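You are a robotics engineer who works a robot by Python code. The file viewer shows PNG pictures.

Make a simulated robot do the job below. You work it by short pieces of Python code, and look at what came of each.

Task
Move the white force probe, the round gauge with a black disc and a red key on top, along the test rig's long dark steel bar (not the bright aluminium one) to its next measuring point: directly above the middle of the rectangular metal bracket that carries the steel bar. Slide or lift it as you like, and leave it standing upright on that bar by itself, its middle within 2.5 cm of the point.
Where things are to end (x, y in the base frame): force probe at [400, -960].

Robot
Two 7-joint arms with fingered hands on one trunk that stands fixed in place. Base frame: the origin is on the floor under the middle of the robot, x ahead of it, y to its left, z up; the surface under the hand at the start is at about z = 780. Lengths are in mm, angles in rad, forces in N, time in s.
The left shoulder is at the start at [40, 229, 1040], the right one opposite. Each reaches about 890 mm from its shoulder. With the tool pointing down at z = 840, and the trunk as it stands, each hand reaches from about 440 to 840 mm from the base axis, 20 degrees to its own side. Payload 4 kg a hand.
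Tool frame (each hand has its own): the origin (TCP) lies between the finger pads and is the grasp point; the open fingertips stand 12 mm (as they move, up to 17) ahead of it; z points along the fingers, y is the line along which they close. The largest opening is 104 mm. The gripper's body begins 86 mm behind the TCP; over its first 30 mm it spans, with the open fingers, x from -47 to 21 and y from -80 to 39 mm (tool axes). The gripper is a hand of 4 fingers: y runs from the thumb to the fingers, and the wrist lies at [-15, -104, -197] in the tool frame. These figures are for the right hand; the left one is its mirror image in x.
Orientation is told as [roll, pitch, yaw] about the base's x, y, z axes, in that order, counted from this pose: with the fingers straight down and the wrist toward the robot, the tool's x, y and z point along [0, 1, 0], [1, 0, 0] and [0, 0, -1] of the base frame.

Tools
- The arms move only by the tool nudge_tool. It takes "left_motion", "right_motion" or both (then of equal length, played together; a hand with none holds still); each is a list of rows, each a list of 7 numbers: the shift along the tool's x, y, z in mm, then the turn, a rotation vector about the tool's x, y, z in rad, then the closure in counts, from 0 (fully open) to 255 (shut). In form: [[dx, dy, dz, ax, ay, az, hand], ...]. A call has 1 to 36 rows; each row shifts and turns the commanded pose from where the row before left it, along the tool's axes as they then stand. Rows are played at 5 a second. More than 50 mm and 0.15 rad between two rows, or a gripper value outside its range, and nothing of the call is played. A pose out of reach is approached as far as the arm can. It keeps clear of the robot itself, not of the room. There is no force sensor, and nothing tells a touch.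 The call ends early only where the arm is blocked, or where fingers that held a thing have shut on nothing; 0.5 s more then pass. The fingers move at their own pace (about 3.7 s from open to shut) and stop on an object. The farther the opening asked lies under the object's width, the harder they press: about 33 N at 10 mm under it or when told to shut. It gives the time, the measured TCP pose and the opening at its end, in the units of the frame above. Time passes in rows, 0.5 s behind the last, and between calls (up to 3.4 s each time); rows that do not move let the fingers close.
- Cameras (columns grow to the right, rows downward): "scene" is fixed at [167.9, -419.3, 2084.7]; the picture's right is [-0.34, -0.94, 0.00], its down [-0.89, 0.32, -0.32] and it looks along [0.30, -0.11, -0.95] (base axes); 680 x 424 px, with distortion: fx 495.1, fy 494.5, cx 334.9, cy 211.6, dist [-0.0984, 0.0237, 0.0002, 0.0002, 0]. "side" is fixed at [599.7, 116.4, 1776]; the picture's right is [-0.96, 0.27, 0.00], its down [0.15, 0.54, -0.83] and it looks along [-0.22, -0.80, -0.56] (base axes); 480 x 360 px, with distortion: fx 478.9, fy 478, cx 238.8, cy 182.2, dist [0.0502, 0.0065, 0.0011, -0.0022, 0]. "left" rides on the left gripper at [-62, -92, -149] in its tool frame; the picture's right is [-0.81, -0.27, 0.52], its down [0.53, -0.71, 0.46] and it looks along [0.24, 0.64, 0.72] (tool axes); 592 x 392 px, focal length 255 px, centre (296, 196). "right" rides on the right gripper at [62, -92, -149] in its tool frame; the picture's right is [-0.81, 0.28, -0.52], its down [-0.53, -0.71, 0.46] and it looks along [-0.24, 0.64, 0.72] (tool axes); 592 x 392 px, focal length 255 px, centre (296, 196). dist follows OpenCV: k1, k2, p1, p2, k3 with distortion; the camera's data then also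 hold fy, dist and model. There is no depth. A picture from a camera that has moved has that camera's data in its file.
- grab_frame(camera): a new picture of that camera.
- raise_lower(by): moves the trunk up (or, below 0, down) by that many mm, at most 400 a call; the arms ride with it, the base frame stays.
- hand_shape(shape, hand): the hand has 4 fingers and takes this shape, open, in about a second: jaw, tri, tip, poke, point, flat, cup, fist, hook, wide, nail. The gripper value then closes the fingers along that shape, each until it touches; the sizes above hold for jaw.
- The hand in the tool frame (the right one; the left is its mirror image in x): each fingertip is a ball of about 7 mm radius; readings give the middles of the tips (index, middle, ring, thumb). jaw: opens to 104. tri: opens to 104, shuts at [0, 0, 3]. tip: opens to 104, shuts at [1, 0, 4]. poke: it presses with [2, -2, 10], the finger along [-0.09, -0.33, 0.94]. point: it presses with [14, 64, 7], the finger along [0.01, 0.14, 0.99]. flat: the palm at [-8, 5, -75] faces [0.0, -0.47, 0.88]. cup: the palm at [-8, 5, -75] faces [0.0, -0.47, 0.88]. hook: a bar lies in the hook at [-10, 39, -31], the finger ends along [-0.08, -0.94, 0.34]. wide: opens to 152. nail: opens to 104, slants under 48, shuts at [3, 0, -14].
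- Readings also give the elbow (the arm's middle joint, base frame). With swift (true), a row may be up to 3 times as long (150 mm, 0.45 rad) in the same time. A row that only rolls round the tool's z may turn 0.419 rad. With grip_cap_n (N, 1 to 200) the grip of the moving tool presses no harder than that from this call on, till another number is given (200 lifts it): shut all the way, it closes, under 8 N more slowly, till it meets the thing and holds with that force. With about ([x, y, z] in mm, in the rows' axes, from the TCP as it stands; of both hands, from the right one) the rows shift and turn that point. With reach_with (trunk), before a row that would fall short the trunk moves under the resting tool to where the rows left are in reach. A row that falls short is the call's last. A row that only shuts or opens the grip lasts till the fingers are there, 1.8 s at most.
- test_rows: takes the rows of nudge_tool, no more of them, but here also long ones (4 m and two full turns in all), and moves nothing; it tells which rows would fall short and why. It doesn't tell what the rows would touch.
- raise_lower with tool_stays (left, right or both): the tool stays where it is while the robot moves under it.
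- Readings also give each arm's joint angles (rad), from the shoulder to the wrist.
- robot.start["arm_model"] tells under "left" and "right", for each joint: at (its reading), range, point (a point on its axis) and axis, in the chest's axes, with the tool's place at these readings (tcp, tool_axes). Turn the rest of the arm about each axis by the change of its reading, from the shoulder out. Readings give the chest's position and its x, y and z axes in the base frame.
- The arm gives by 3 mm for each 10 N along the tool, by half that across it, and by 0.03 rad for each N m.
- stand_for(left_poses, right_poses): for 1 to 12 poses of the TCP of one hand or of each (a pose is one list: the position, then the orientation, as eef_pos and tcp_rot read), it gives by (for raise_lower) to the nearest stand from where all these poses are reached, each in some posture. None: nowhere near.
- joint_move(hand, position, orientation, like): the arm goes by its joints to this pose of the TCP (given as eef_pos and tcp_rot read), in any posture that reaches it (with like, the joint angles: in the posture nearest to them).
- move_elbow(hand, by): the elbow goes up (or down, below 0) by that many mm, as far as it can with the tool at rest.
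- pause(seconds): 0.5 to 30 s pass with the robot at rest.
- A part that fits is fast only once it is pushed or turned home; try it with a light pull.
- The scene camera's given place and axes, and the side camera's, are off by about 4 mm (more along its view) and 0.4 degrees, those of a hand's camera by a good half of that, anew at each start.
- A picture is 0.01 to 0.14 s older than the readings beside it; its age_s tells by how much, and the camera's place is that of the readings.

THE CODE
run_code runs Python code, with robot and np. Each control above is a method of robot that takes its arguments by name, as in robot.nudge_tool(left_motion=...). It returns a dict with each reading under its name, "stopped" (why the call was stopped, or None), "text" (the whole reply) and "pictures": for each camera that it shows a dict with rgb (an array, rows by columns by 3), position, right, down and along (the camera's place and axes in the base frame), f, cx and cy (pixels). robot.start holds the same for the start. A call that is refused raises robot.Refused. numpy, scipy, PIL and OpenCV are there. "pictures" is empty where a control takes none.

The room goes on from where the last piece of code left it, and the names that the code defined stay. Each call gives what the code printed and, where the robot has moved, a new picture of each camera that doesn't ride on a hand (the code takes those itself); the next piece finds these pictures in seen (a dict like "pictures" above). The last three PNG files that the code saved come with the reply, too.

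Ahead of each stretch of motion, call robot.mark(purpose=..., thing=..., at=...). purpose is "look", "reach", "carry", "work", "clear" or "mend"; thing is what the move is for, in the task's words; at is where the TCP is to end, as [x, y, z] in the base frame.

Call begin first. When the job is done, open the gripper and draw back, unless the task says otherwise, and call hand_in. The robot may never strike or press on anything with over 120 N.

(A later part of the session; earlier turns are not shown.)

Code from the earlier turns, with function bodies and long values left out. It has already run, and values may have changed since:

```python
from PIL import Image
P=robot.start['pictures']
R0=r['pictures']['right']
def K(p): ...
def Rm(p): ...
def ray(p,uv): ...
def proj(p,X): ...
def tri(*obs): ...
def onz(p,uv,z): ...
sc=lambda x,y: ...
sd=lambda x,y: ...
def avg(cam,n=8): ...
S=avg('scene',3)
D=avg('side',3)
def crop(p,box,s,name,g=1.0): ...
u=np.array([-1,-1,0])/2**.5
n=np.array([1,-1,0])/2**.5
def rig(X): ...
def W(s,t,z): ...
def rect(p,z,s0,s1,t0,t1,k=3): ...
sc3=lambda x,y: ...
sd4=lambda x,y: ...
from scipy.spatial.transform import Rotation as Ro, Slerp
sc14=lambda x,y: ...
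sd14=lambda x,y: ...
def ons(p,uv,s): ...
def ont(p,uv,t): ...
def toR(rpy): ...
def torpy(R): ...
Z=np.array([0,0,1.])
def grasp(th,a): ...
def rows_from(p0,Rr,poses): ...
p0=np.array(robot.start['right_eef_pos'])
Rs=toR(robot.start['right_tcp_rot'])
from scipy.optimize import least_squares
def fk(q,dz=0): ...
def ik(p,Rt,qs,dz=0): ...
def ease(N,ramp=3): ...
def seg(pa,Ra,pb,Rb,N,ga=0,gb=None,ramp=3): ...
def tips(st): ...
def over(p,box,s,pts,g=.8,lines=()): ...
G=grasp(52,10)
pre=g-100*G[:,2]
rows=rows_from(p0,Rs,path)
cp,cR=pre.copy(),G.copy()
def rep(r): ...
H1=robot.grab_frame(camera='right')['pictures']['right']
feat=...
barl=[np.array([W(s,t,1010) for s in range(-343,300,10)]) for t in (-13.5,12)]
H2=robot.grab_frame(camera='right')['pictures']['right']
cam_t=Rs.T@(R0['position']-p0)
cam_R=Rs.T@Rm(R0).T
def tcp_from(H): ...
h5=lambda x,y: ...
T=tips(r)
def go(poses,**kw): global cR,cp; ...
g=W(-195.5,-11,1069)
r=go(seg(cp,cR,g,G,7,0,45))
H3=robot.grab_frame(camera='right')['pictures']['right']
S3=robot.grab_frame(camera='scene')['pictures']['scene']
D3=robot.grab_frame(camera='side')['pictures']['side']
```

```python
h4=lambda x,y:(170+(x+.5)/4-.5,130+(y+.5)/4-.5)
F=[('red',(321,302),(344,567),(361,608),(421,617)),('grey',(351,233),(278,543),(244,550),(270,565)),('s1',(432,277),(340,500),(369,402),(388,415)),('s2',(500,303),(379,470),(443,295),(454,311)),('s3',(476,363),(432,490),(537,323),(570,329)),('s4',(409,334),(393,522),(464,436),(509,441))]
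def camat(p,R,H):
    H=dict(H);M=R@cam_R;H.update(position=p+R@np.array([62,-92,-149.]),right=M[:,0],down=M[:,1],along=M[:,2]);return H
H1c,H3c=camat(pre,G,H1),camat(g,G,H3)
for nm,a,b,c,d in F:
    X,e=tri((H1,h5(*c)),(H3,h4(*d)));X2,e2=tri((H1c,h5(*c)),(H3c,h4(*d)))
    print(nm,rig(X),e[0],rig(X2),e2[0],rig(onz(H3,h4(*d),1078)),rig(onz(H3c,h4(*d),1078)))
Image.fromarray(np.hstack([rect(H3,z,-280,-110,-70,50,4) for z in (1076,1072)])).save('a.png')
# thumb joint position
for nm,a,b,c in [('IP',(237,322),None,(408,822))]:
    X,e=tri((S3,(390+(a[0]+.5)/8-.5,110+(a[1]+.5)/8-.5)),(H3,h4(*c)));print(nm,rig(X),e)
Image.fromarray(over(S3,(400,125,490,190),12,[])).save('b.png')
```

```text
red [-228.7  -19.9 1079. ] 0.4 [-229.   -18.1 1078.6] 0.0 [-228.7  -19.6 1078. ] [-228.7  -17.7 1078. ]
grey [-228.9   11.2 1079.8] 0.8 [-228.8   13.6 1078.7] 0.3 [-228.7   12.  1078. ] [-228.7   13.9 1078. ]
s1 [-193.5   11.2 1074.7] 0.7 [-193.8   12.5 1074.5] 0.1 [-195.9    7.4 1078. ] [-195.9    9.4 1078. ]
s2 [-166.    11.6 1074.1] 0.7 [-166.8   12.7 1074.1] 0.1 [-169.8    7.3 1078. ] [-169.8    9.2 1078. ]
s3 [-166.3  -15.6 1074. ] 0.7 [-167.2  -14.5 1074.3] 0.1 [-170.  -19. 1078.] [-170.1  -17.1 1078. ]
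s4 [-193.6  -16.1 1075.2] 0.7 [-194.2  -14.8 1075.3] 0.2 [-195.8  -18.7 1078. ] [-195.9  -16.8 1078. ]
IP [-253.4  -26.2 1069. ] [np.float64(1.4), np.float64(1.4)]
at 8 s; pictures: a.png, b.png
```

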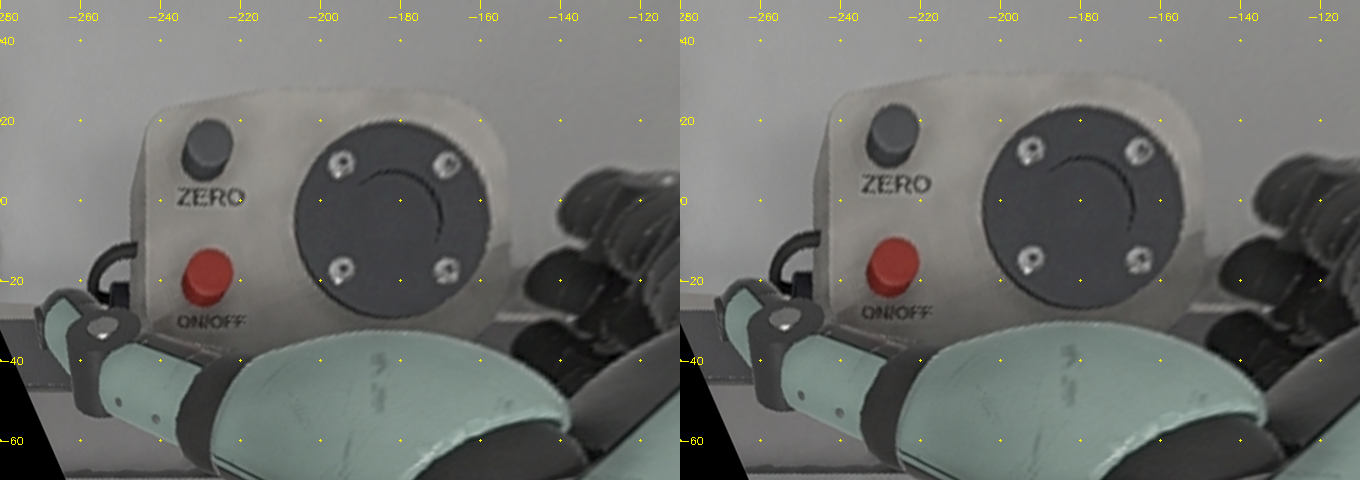

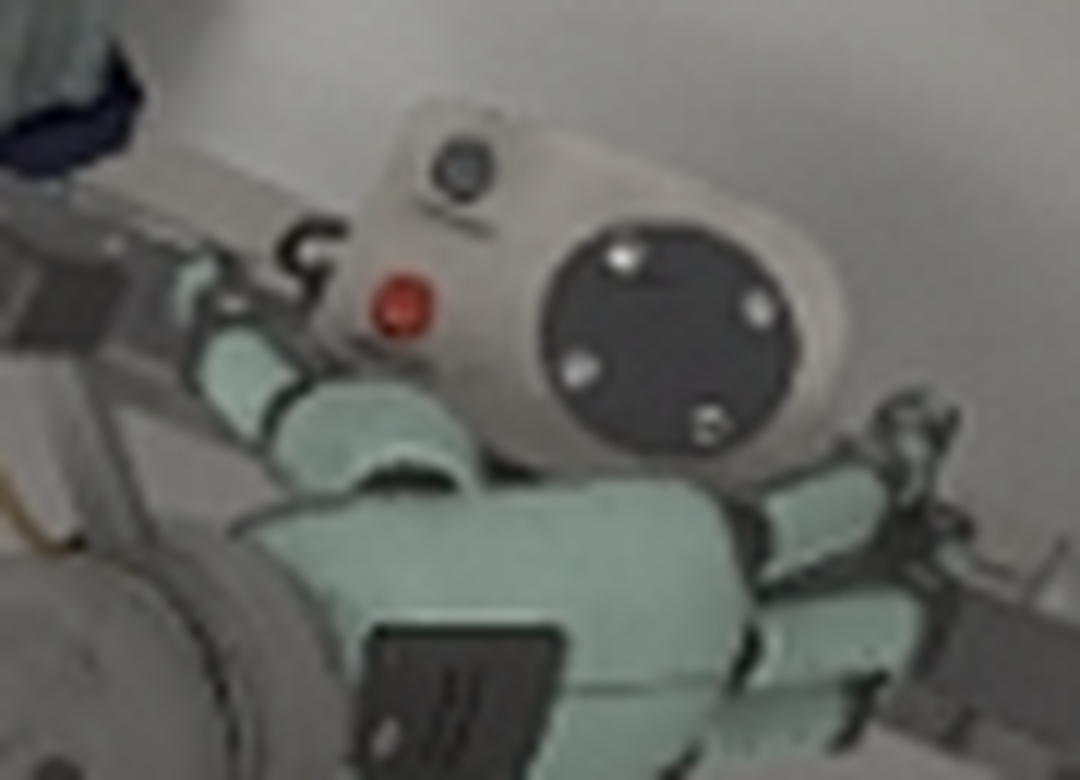

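```python
g=W(-196.5,-10.5,1067)
robot.mark(purpose='reach',thing='force probe',at=g.round().tolist())
r=go([((cp+g)/2,G,58),(g,G,72),(g,G,124),(g,G,124)],grip_cap_n=24)
def look():
    H=robot.grab_frame(camera='right')['pictures']['right'];S_=robot.grab_frame(camera='scene')['pictures']['scene'];D_=robot.grab_frame(camera='side')['pictures']['side']
    print('tcp by cam',rig(tcp_from(H)[0]));return H,S_,D_
H4,S4,D4=look()
FX=np.array([tri((H1c,h5(*c)),(H3c,h4(*d)))[0] for nm,a,b,c,d in F])
FS=np.array([tri((P['scene'],sc(*a)),(P['side'],sd(*b)))[0] for nm,a,b,c,d in F])
Image.fromarray(over(camat(g,G,H4),(170,130,410,392),4,FX)).save('a.png')
Image.fromarray(over(S4,(390,110,510,220),8,FS)).save('b.png')
Image.fromarray(over(D4,(110,160,230,270),8,FS)).save('c.png')
```

```text
tcp [-195.1  -13.6 1069. ] cmd [-196.5  -10.5 1067. ] roterr [-0.15  0.29 -0.13] w 92.9 None
[array([-144.5,    2.7, 1071.7]), array([-142.5,   -8.7, 1058.2]), array([-144.3,  -22.9, 1046.6]), array([-248.9,  -20.9, 1067.1])]
[1.408, 1.262, -0.843, 1.164, -2.81, 1.51, -1.051] [[6.5, 52.6, 4.3], [-11.3, 52.6, 3.6], [-28.8, 48.3, 0.0], [0.0, -54.3, 2.7]] [14.0, 0.5, 1040.4] 9.7
tcp by cam [-195.8  -13.1 1066.9]
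at 10 s; pictures: scene, side, a.png, b.png, c.png
```

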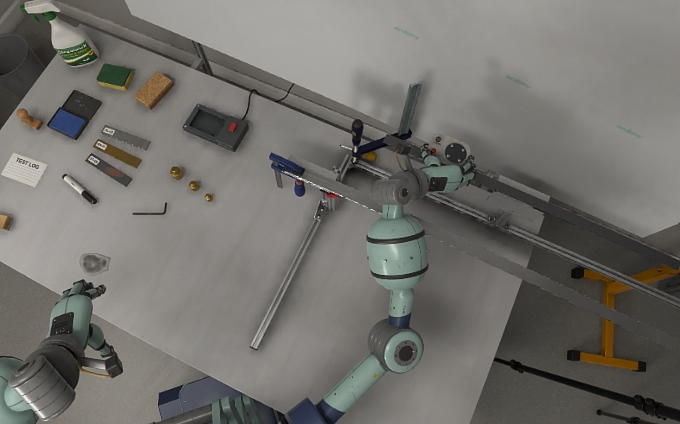

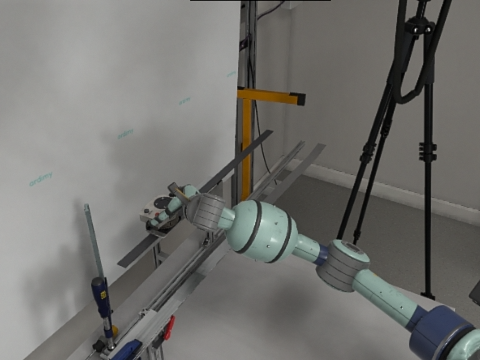

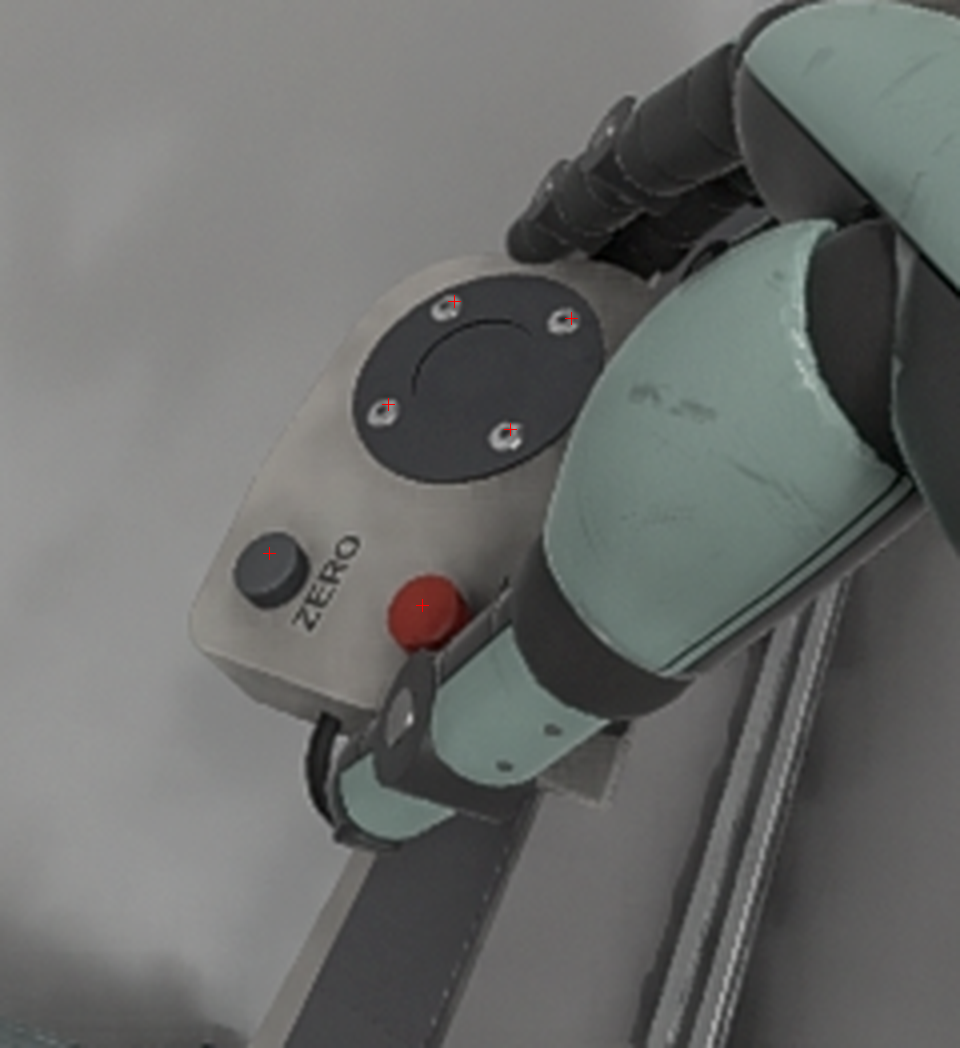

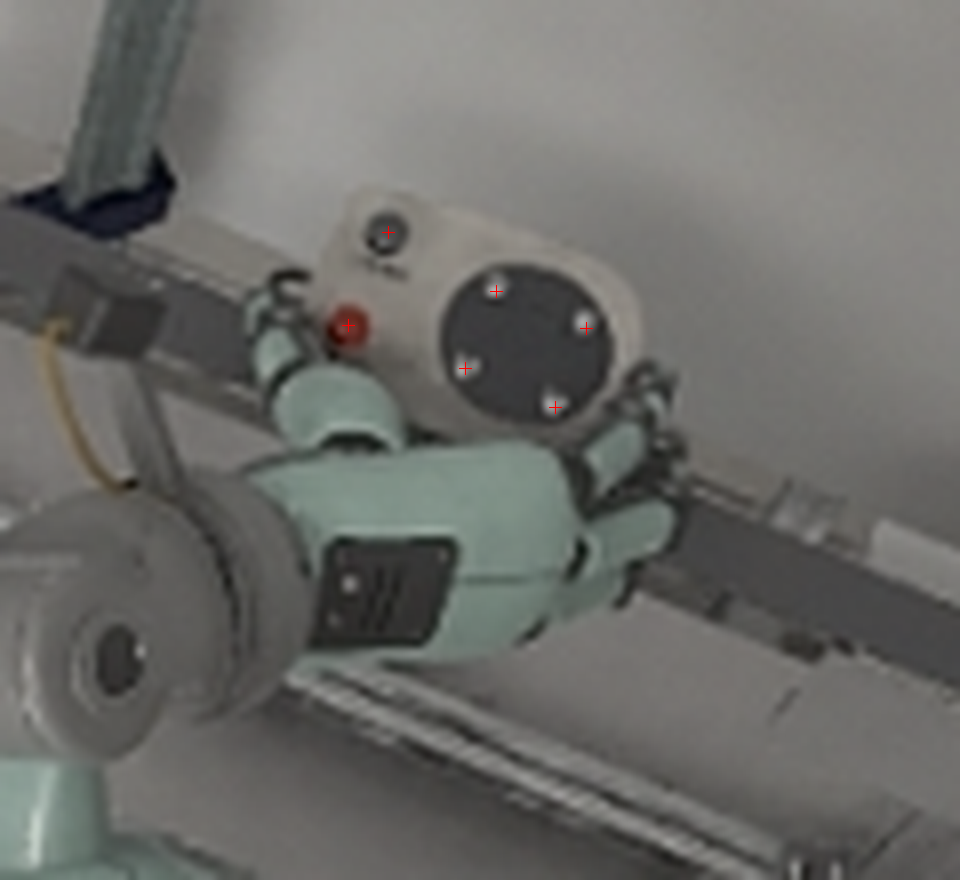

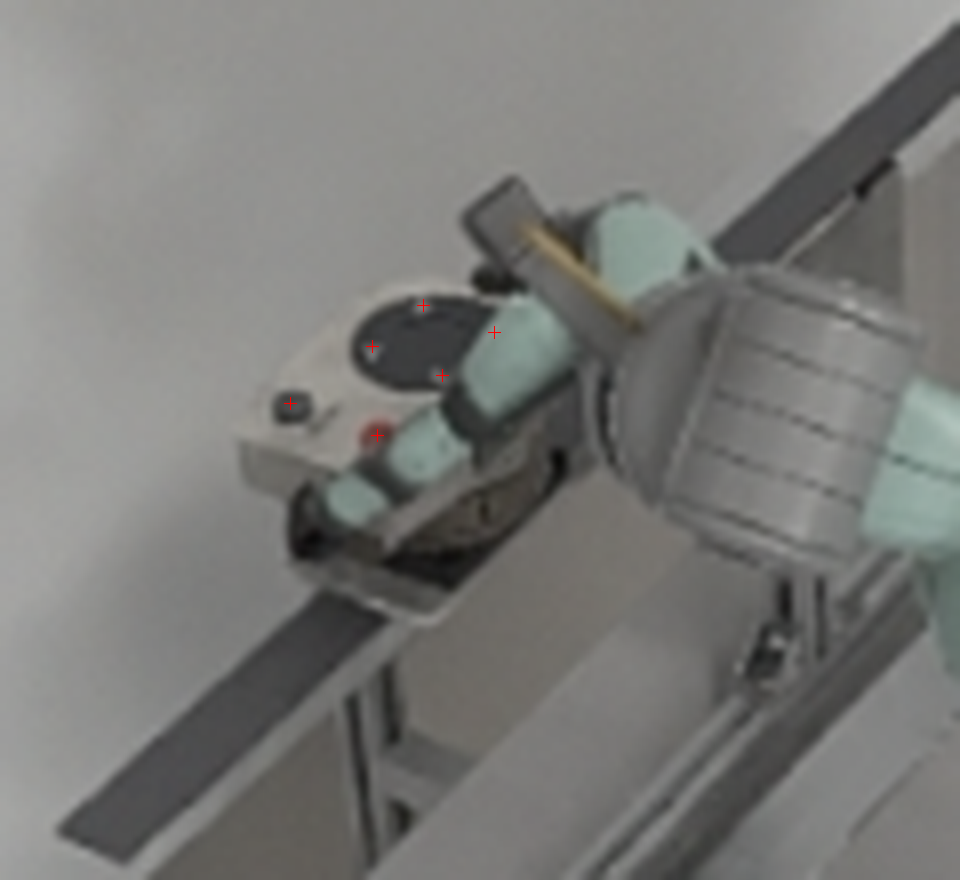

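```python
e=g+189*u+0.7*n
robot.mark(purpose='carry',thing='force probe',at=e.round().tolist())
r=go([(g+3*Z,G,124),(g+8*Z+1*u,G,124),(g+12*Z+4*u,G,124)])
H5,S5,D5=look()
d=cp-g
Image.fromarray(over(camat(cp,G,H5),(170,130,410,392),4,FX+d)).save('a.png')
Image.fromarray(over(S5,(390,110,510,220),8,FS+d)).save('b.png')
Image.fromarray(over(D5,(110,160,230,270),8,np.vstack([FS,feat[3:5]])+d)).save('c.png')
```

```text
tcp [-190.8  -13.1 1079.4] cmd [-192.5  -10.5 1079. ] roterr [-0.2   0.11  0.04] w 93.5 None
[array([-152.3,    3. , 1080.3]), array([-136.2,   -7.3, 1068.3]), array([-140.1,  -22.1, 1056.9]), array([-238.7,  -16.8, 1076.7])]
[1.513, 1.274, -0.949, 1.148, -2.779, 1.503, -1.058] [[6.2, 40.8, 6.7], [-11.3, 54.8, 4.0], [-28.8, 48.3, 0.0], [0.9, -47.8, 5.3]] [13.9, -0.4, 1039.7] 10.9
tcp by cam [-192.   -12.3 1078.2]
at 11 s; pictures: scene, side, a.png, b.png, c.png
```

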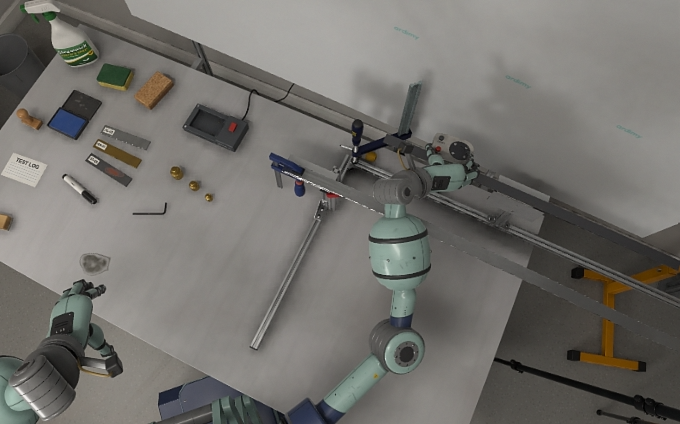

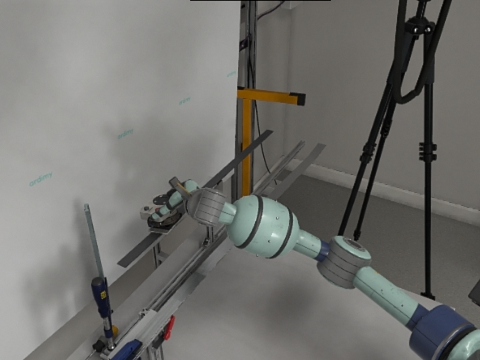

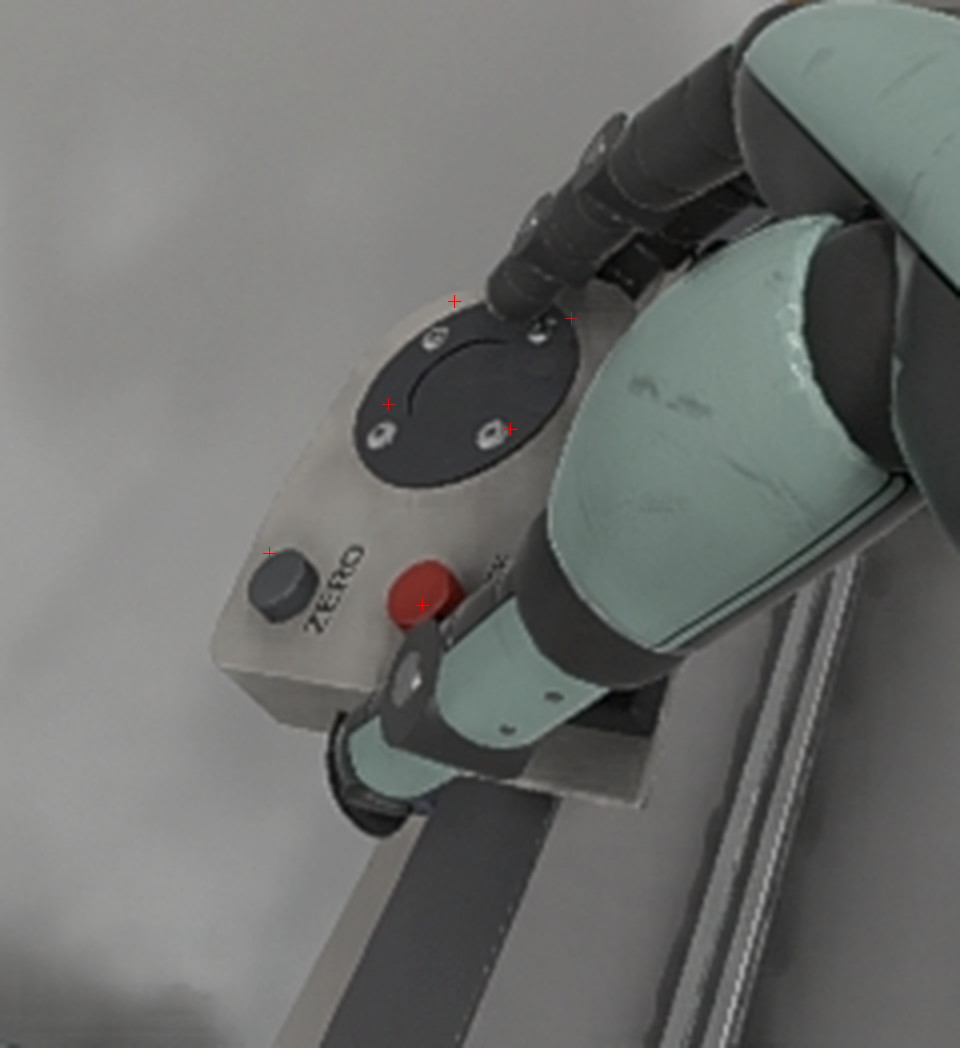

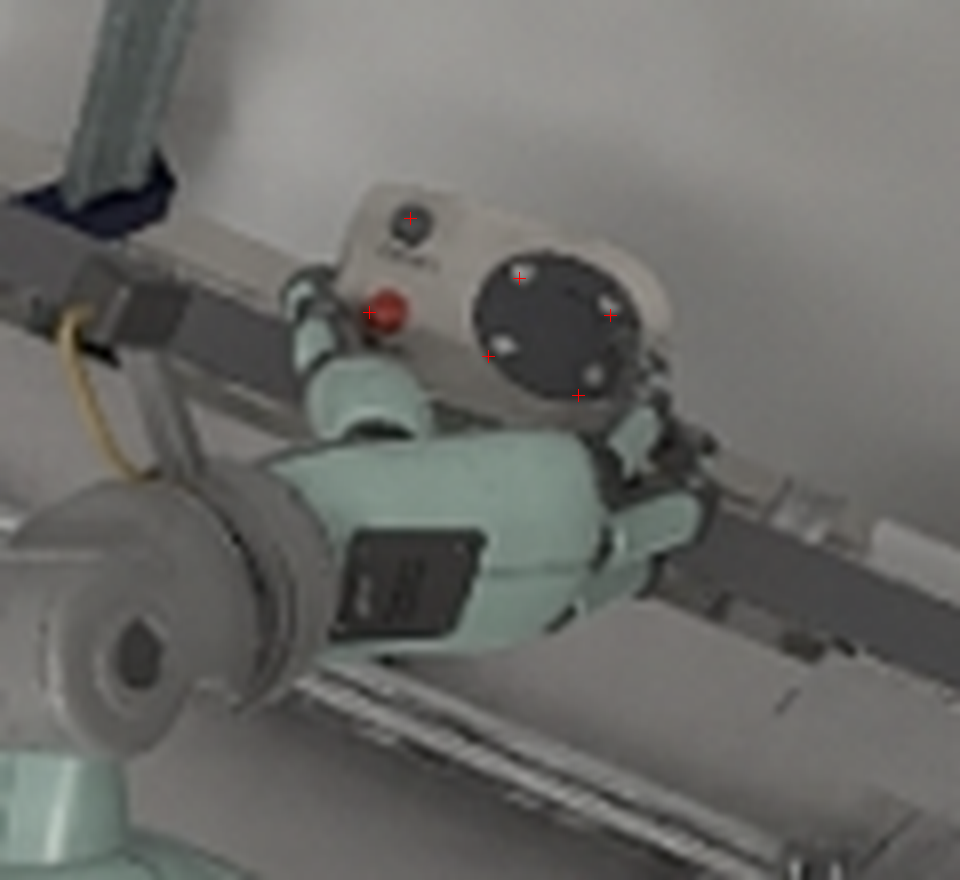

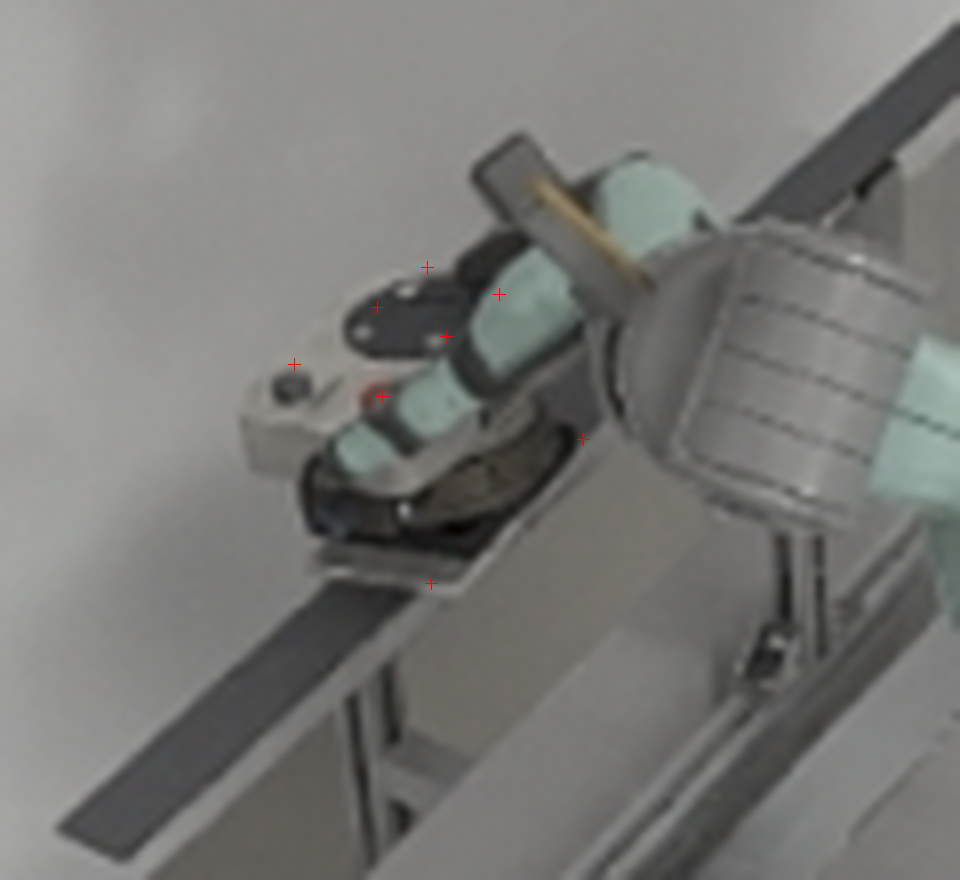

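```python
H5b,S5b,D5b=look()
print(np.abs(H5b['rgb'].astype(int)-H5['rgb']).mean())
H4c=camat(g,G,H4);H5c=camat(cp,G,H5b)
Image.fromarray(over(H5c,(200,180,360,360),6,[],g=.7)).save('a.png')
Image.fromarray(over(H4c,(200,180,360,360),6,[],g=.7)).save('b.png')
Image.fromarray(over(D5b,(125,180,205,250),14,[],g=.7)).save('c.png')
print(rig(tri((H1c,h5(563,762)),(H4c,h4(608,803)))[0]))
C0=W(-190,-1.6,1005)   # middle of the foot, hand-camera frame
M=FX-C0
def fit(obs,M,x0=np.zeros(6)):
    def f(x):
        R=Ro.from_rotvec(x[3]*u+x[4]*n+x[5]*Z).as_matrix();c=C0+x[0]*u+x[1]*n+x[2]*Z
        return np.concatenate([((proj(p,M[idx]@R.T+c+o)-np.array(uv))*w).ravel() for p,idx,uv,o,w in obs])
    s=least_squares(f,x0);print('foot',rig(C0)+s.x[:3],'rot u,n,z',np.degrees(s.x[3:]),'rms',np.sqrt(np.mean(s.fun**2)).round(2));return s.x
x4=fit([(H4c,list(range(6)),[h4(*a) for a in [(424,612),(266,567),(383,411),(446,307),(563,321),(507,436)]],0,1)],M)
x5=fit([(H5c,list(range(6)),[h4(*a) for a in [(418,592),(277,581),(381,434),(433,338),(540,329),(491,433)]],0,1)],M)
print(np.cross(u,n))
```

```text
tcp by cam [-192.   -12.3 1078.2]
10.760673779646995
[-229.8  -31.3 1014.9]
foot [-191.49   -1.65 1005.25] rot u,n,z [-0.14 -0.12  1.91] rms 0.26
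foot [-187.15   -6.17 1009.61] rot u,n,z [-9.96  2.09  6.7 ] rms 0.24
[0. 0. 1.]
at 11 s; pictures: a.png, b.png, c.png
```

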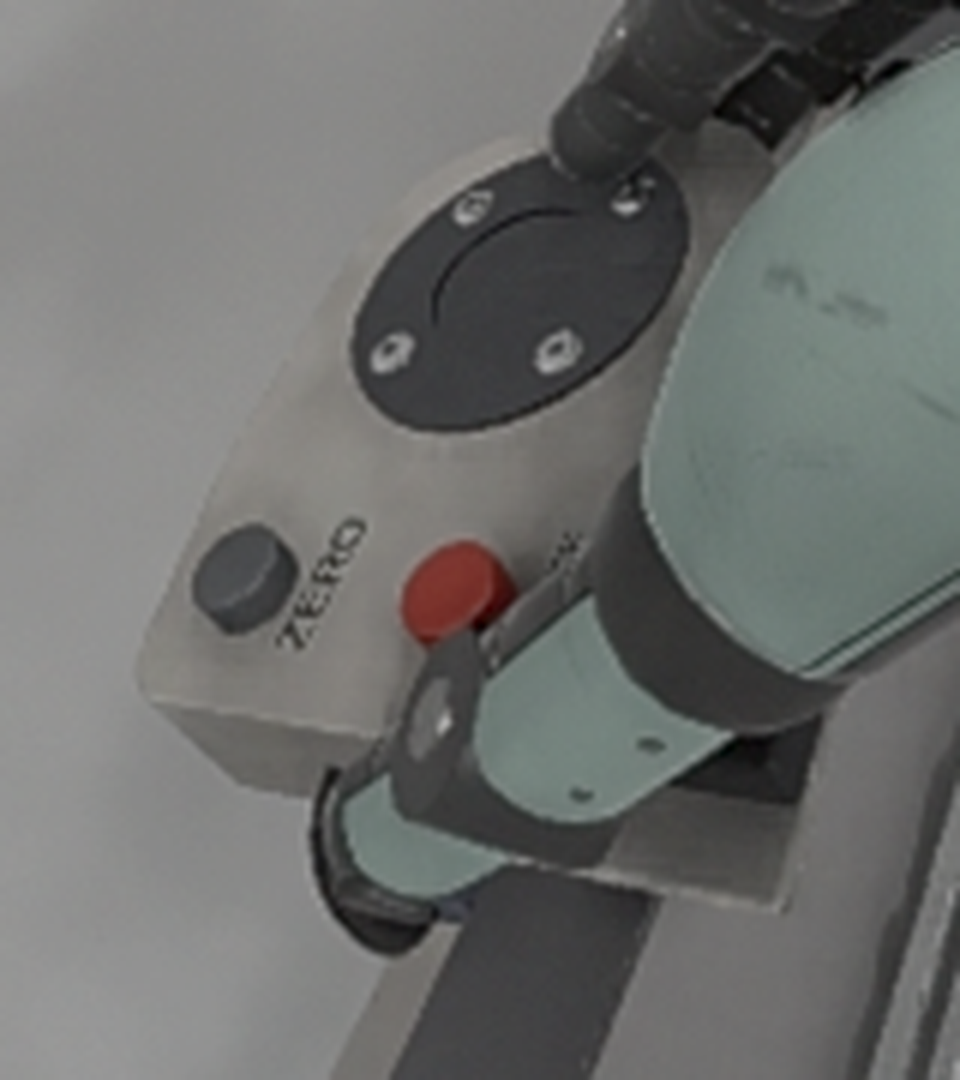

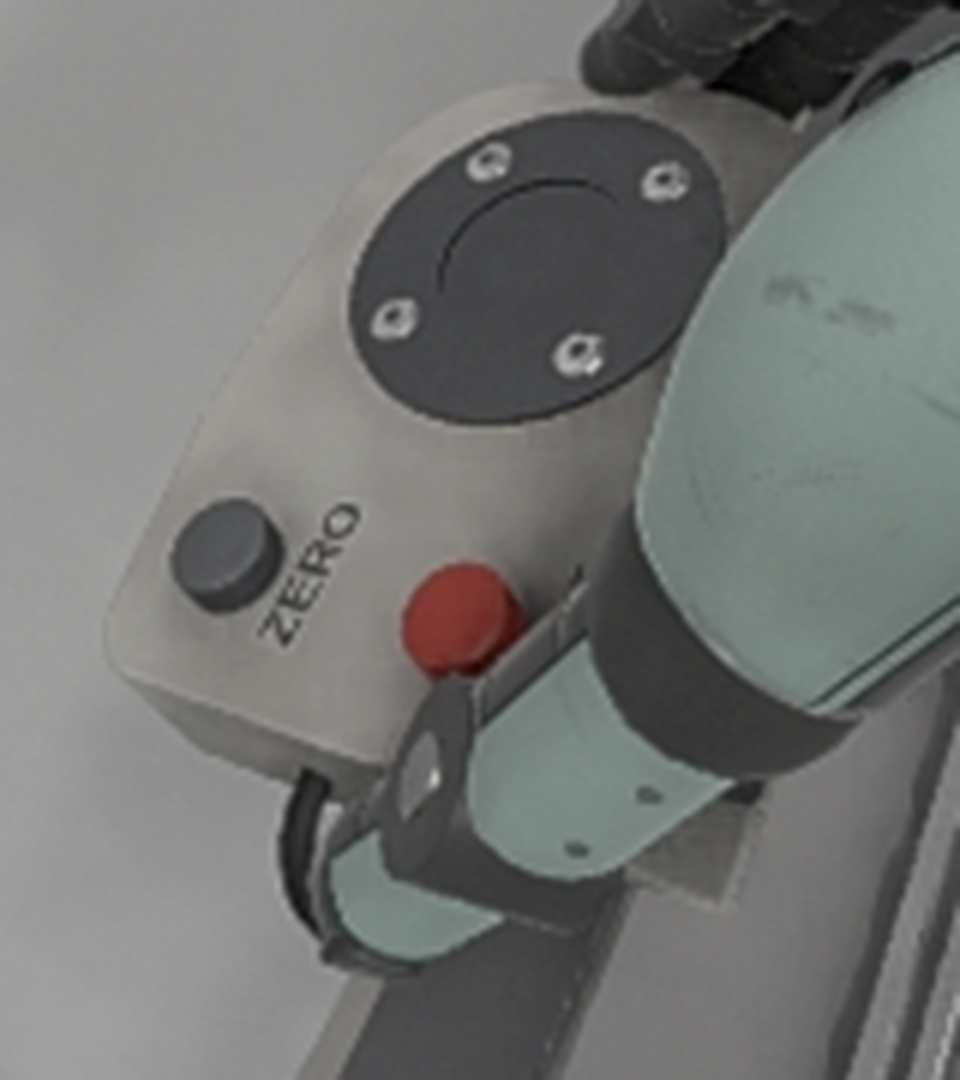

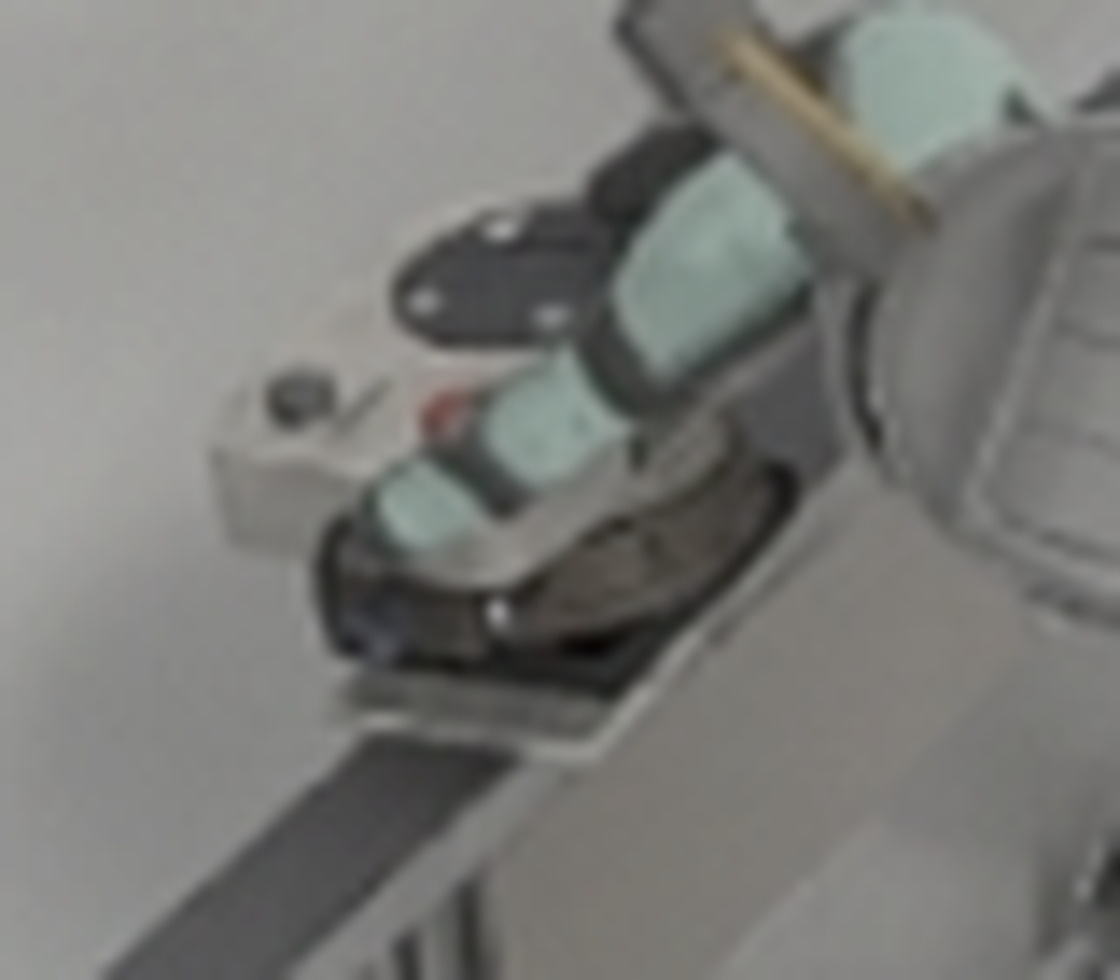

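```python
h6=lambda x,y:(200+(x+.5)/6-.5,180+(y+.5)/6-.5)
B=np.array([u,n,Z]).T
def pose(x): return C0+B@x[:3],Ro.from_rotvec(B@x[3:]).as_matrix()
c4,R4=pose(x4)
# base corner from H1 (pose 0) and H4 (pose x4)
def res(m): return np.r_[(proj(H1c,C0+m)-h5(563,762)).ravel(),(proj(H4c,c4+R4@m)-h6(732,906)).ravel()]
s=least_squares(res,B@np.array([-40,-28,6.]));print('corner',B.T@s.x,s.fun)
M7=np.vstack([M,s.x])
o5=[h6(*a) for a in [(451,589),(238,573),(391,353),(472,207),(631,195),(557,351),(785,910)]]
x5=fit([(H5c,list(range(6)),o5[:6],0,1)],M7);x5b=fit([(H5c,list(range(7)),o5,0,1)],M7)
T4=np.array([[6.5, 52.6, 4.3], [-11.3, 52.6, 3.6], [-28.8, 48.3, 0.0], [0.0, -54.3, 2.7]])
T5=np.array(r['right_fingertips'])
for x,T,p in [(x4,T4,g),(x5,T5,cp),(x5b,T5,cp)]:
    c,R=pose(x);print(((p+T@G.T)-c)@R@B)
print(M@B)
dS=(FS-FX).mean(0);print(dS@B)
s8=lambda x,y:(390+(x+.5)/8-.5,110+(y+.5)/8-.5)
x5c=fit([(H5c,list(range(7)),o5,0,1),(S5,[0,1,2,3,4,5],[s8(*a) for a in [(386,312),(412,223),(524,272),(609,305),(594,376),(503,344)]],dS,1),(D5b,[1,2,3,5,6],[sd14(*a) for a in [(299,396),(425,300),(500,228),(551,314),(588,754)]],dS,1)],M7)
Image.fromarray(np.vstack([rect(H1c,1005,-360,140,-50,50),rect(H5c,1005,-360,140,-50,50)])).save('a.png')
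Image.fromarray(over(S5b,(405,125,495,190),12,[],g=.7)).save('b.png')
```

```text
corner [-39.18 -27.51   6.8 ] [ 0.01  0.04 -0.01 -0.03]
foot [-186.95   -5.87 1009.22] rot u,n,z [-9.74  2.01  6.83] rms 0.2
foot [-188.28   -6.24 1009.98] rot u,n,z [-9.43  2.68  6.96] rms 0.28
[[ 45.87   5.89  64.14]
 [ 47.46  -5.47  50.52]
 [ 45.1  -19.53  38.91]
 [-59.23 -14.36  60.18]]
[[ 30.94  -4.6   72.25]
 [ 46.21 -14.57  58.95]
 [ 41.05 -26.73  45.16]
 [-57.01 -12.82  63.48]]
[[ 31.54  -3.95  71.98]
 [ 46.91 -14.05  58.9 ]
 [ 41.87 -26.27  45.13]
 [-56.34 -11.93  62.28]]
[[-38.96 -16.5   73.6 ]
 [-38.82  15.18  73.7 ]
 [ -3.82  14.12  69.5 ]
 [ 23.19  14.26  69.1 ]
 [ 22.77 -12.9   69.3 ]
 [ -4.17 -13.25  70.3 ]]
[ 3.78 -1.33  5.03]
foot [-187.76   -5.91 1009.33] rot u,n,z [-9.59  2.62  6.8 ] rms 0.41
at 11 s; pictures: a.png, b.png
```

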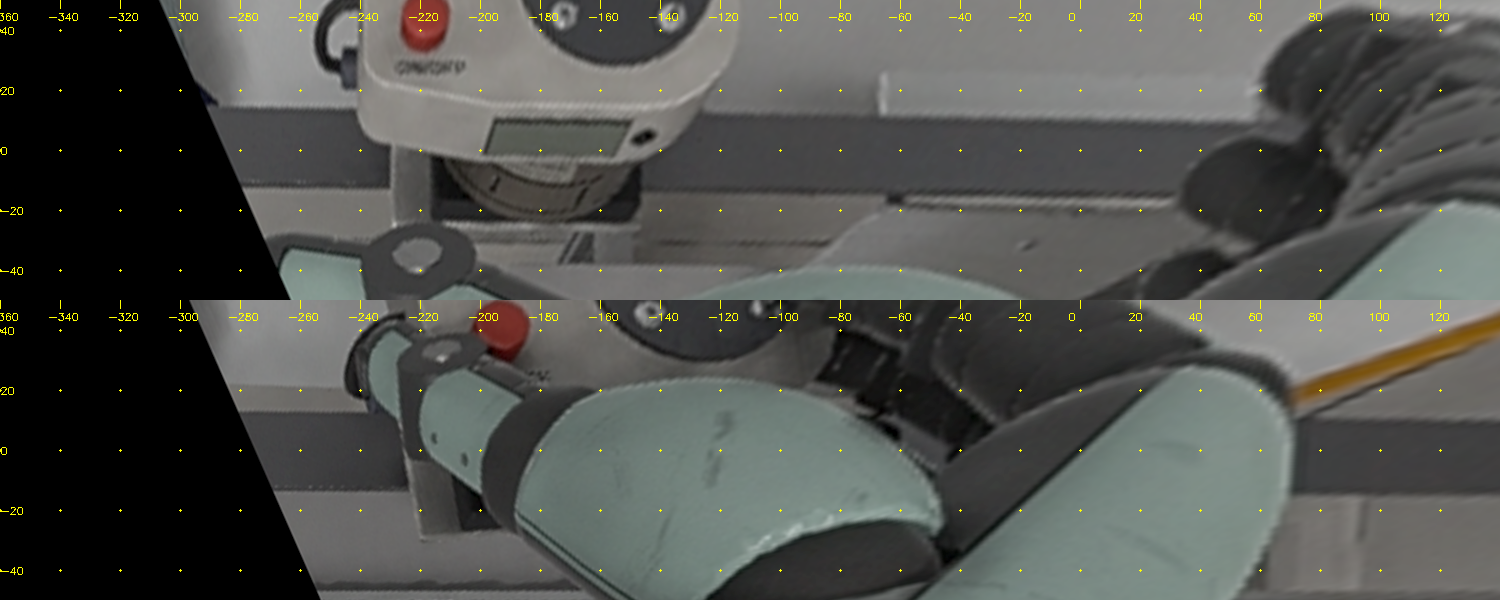

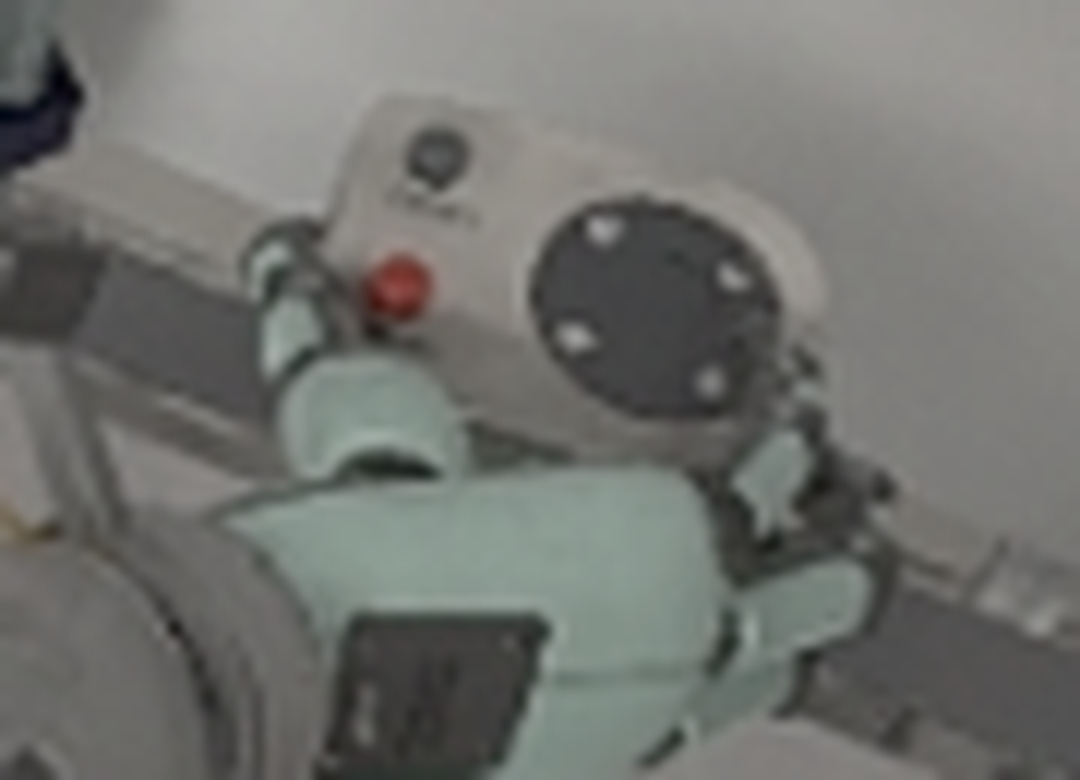

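```python
def rigid(xa,xb,N,grip,ramp=2):
    ca,Ra=pose(xa);out=[]
    for f in ease(N,ramp):
        c,R=pose(xa+(xb-xa)*f);Dl=R@Ra.T
        out.append((c+Dl@(cp-ca),Dl@cR,grip))
    return out
xa=(x5+x5c)/2
xb=np.array([xa[0]+8,-0.6,0.0,0,0,xa[5]])
path=rigid(xa,xb,5,124);print([rig(p) for p,_,_ in path])
robot.mark(purpose='mend',thing='force probe',at=path[-1][0].round().tolist())
r=go(path)
H6,S6,D6=look();H6c=camat(cp,cR,H6)
def model(x):
    c,R=pose(x);return M7@R.T+c
def show(Hc,S_,D_,x):
    X=model(x)
    Image.fromarray(over(Hc,(200,180,360,360),6,X,g=.7)).save('a.png')
    a=proj(S_,X.mean(0))[0].round().astype(int);b=proj(D_,X.mean(0))[0].round().astype(int)
    Image.fromarray(over(S_,(a[0]-45,a[1]-35,a[0]+45,a[1]+40),12,X+dS,g=.7)).save('b.png')
    Image.fromarray(over(D_,(b[0]-40,b[1]-35,b[0]+45,b[1]+40),12,X+dS,g=.7)).save('c.png')
    print('origins',a-(45,35),b-(40,35))
show(H6c,S6,D6,xb)
```

```text
[array([-191.9,  -11.3, 1078.5]), array([-190.4,  -13.4, 1077. ]), array([-188.7,  -15.8, 1075.2]), array([-187.2,  -17.8, 1073.5]), array([-186.6,  -18.6, 1072.7])]
tcp [-186.   -20.4 1074.4] cmd [-186.6  -18.6 1072.7] roterr [-0.21 -0.02 -0.06] w 36.2 stopped in row 5 (right hand): the held thing left the tool; the commanded pose is now the measured one
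[array([-161.3,  -11.1, 1078.5]), array([-151.2,  -15.7, 1065.5]), array([-145.3,  -25.1, 1053.1]), array([-200.2,  -20.6, 1072.6])]
[1.379, 1.396, -0.979, 1.34, -2.827, 1.421, -0.826] [[4.6, 26.2, 3.3], [-10.3, 34.5, 4.3], [-26.3, 38.0, 1.3], [0.2, -14.1, 2.4]] [13.7, -0.6, 1039.7] 12.2
tcp by cam [-186.3  -21.2 1072.4]
origins [403 120] [122 175]
at 13 s; pictures: scene, side, a.png, b.png, c.png
```

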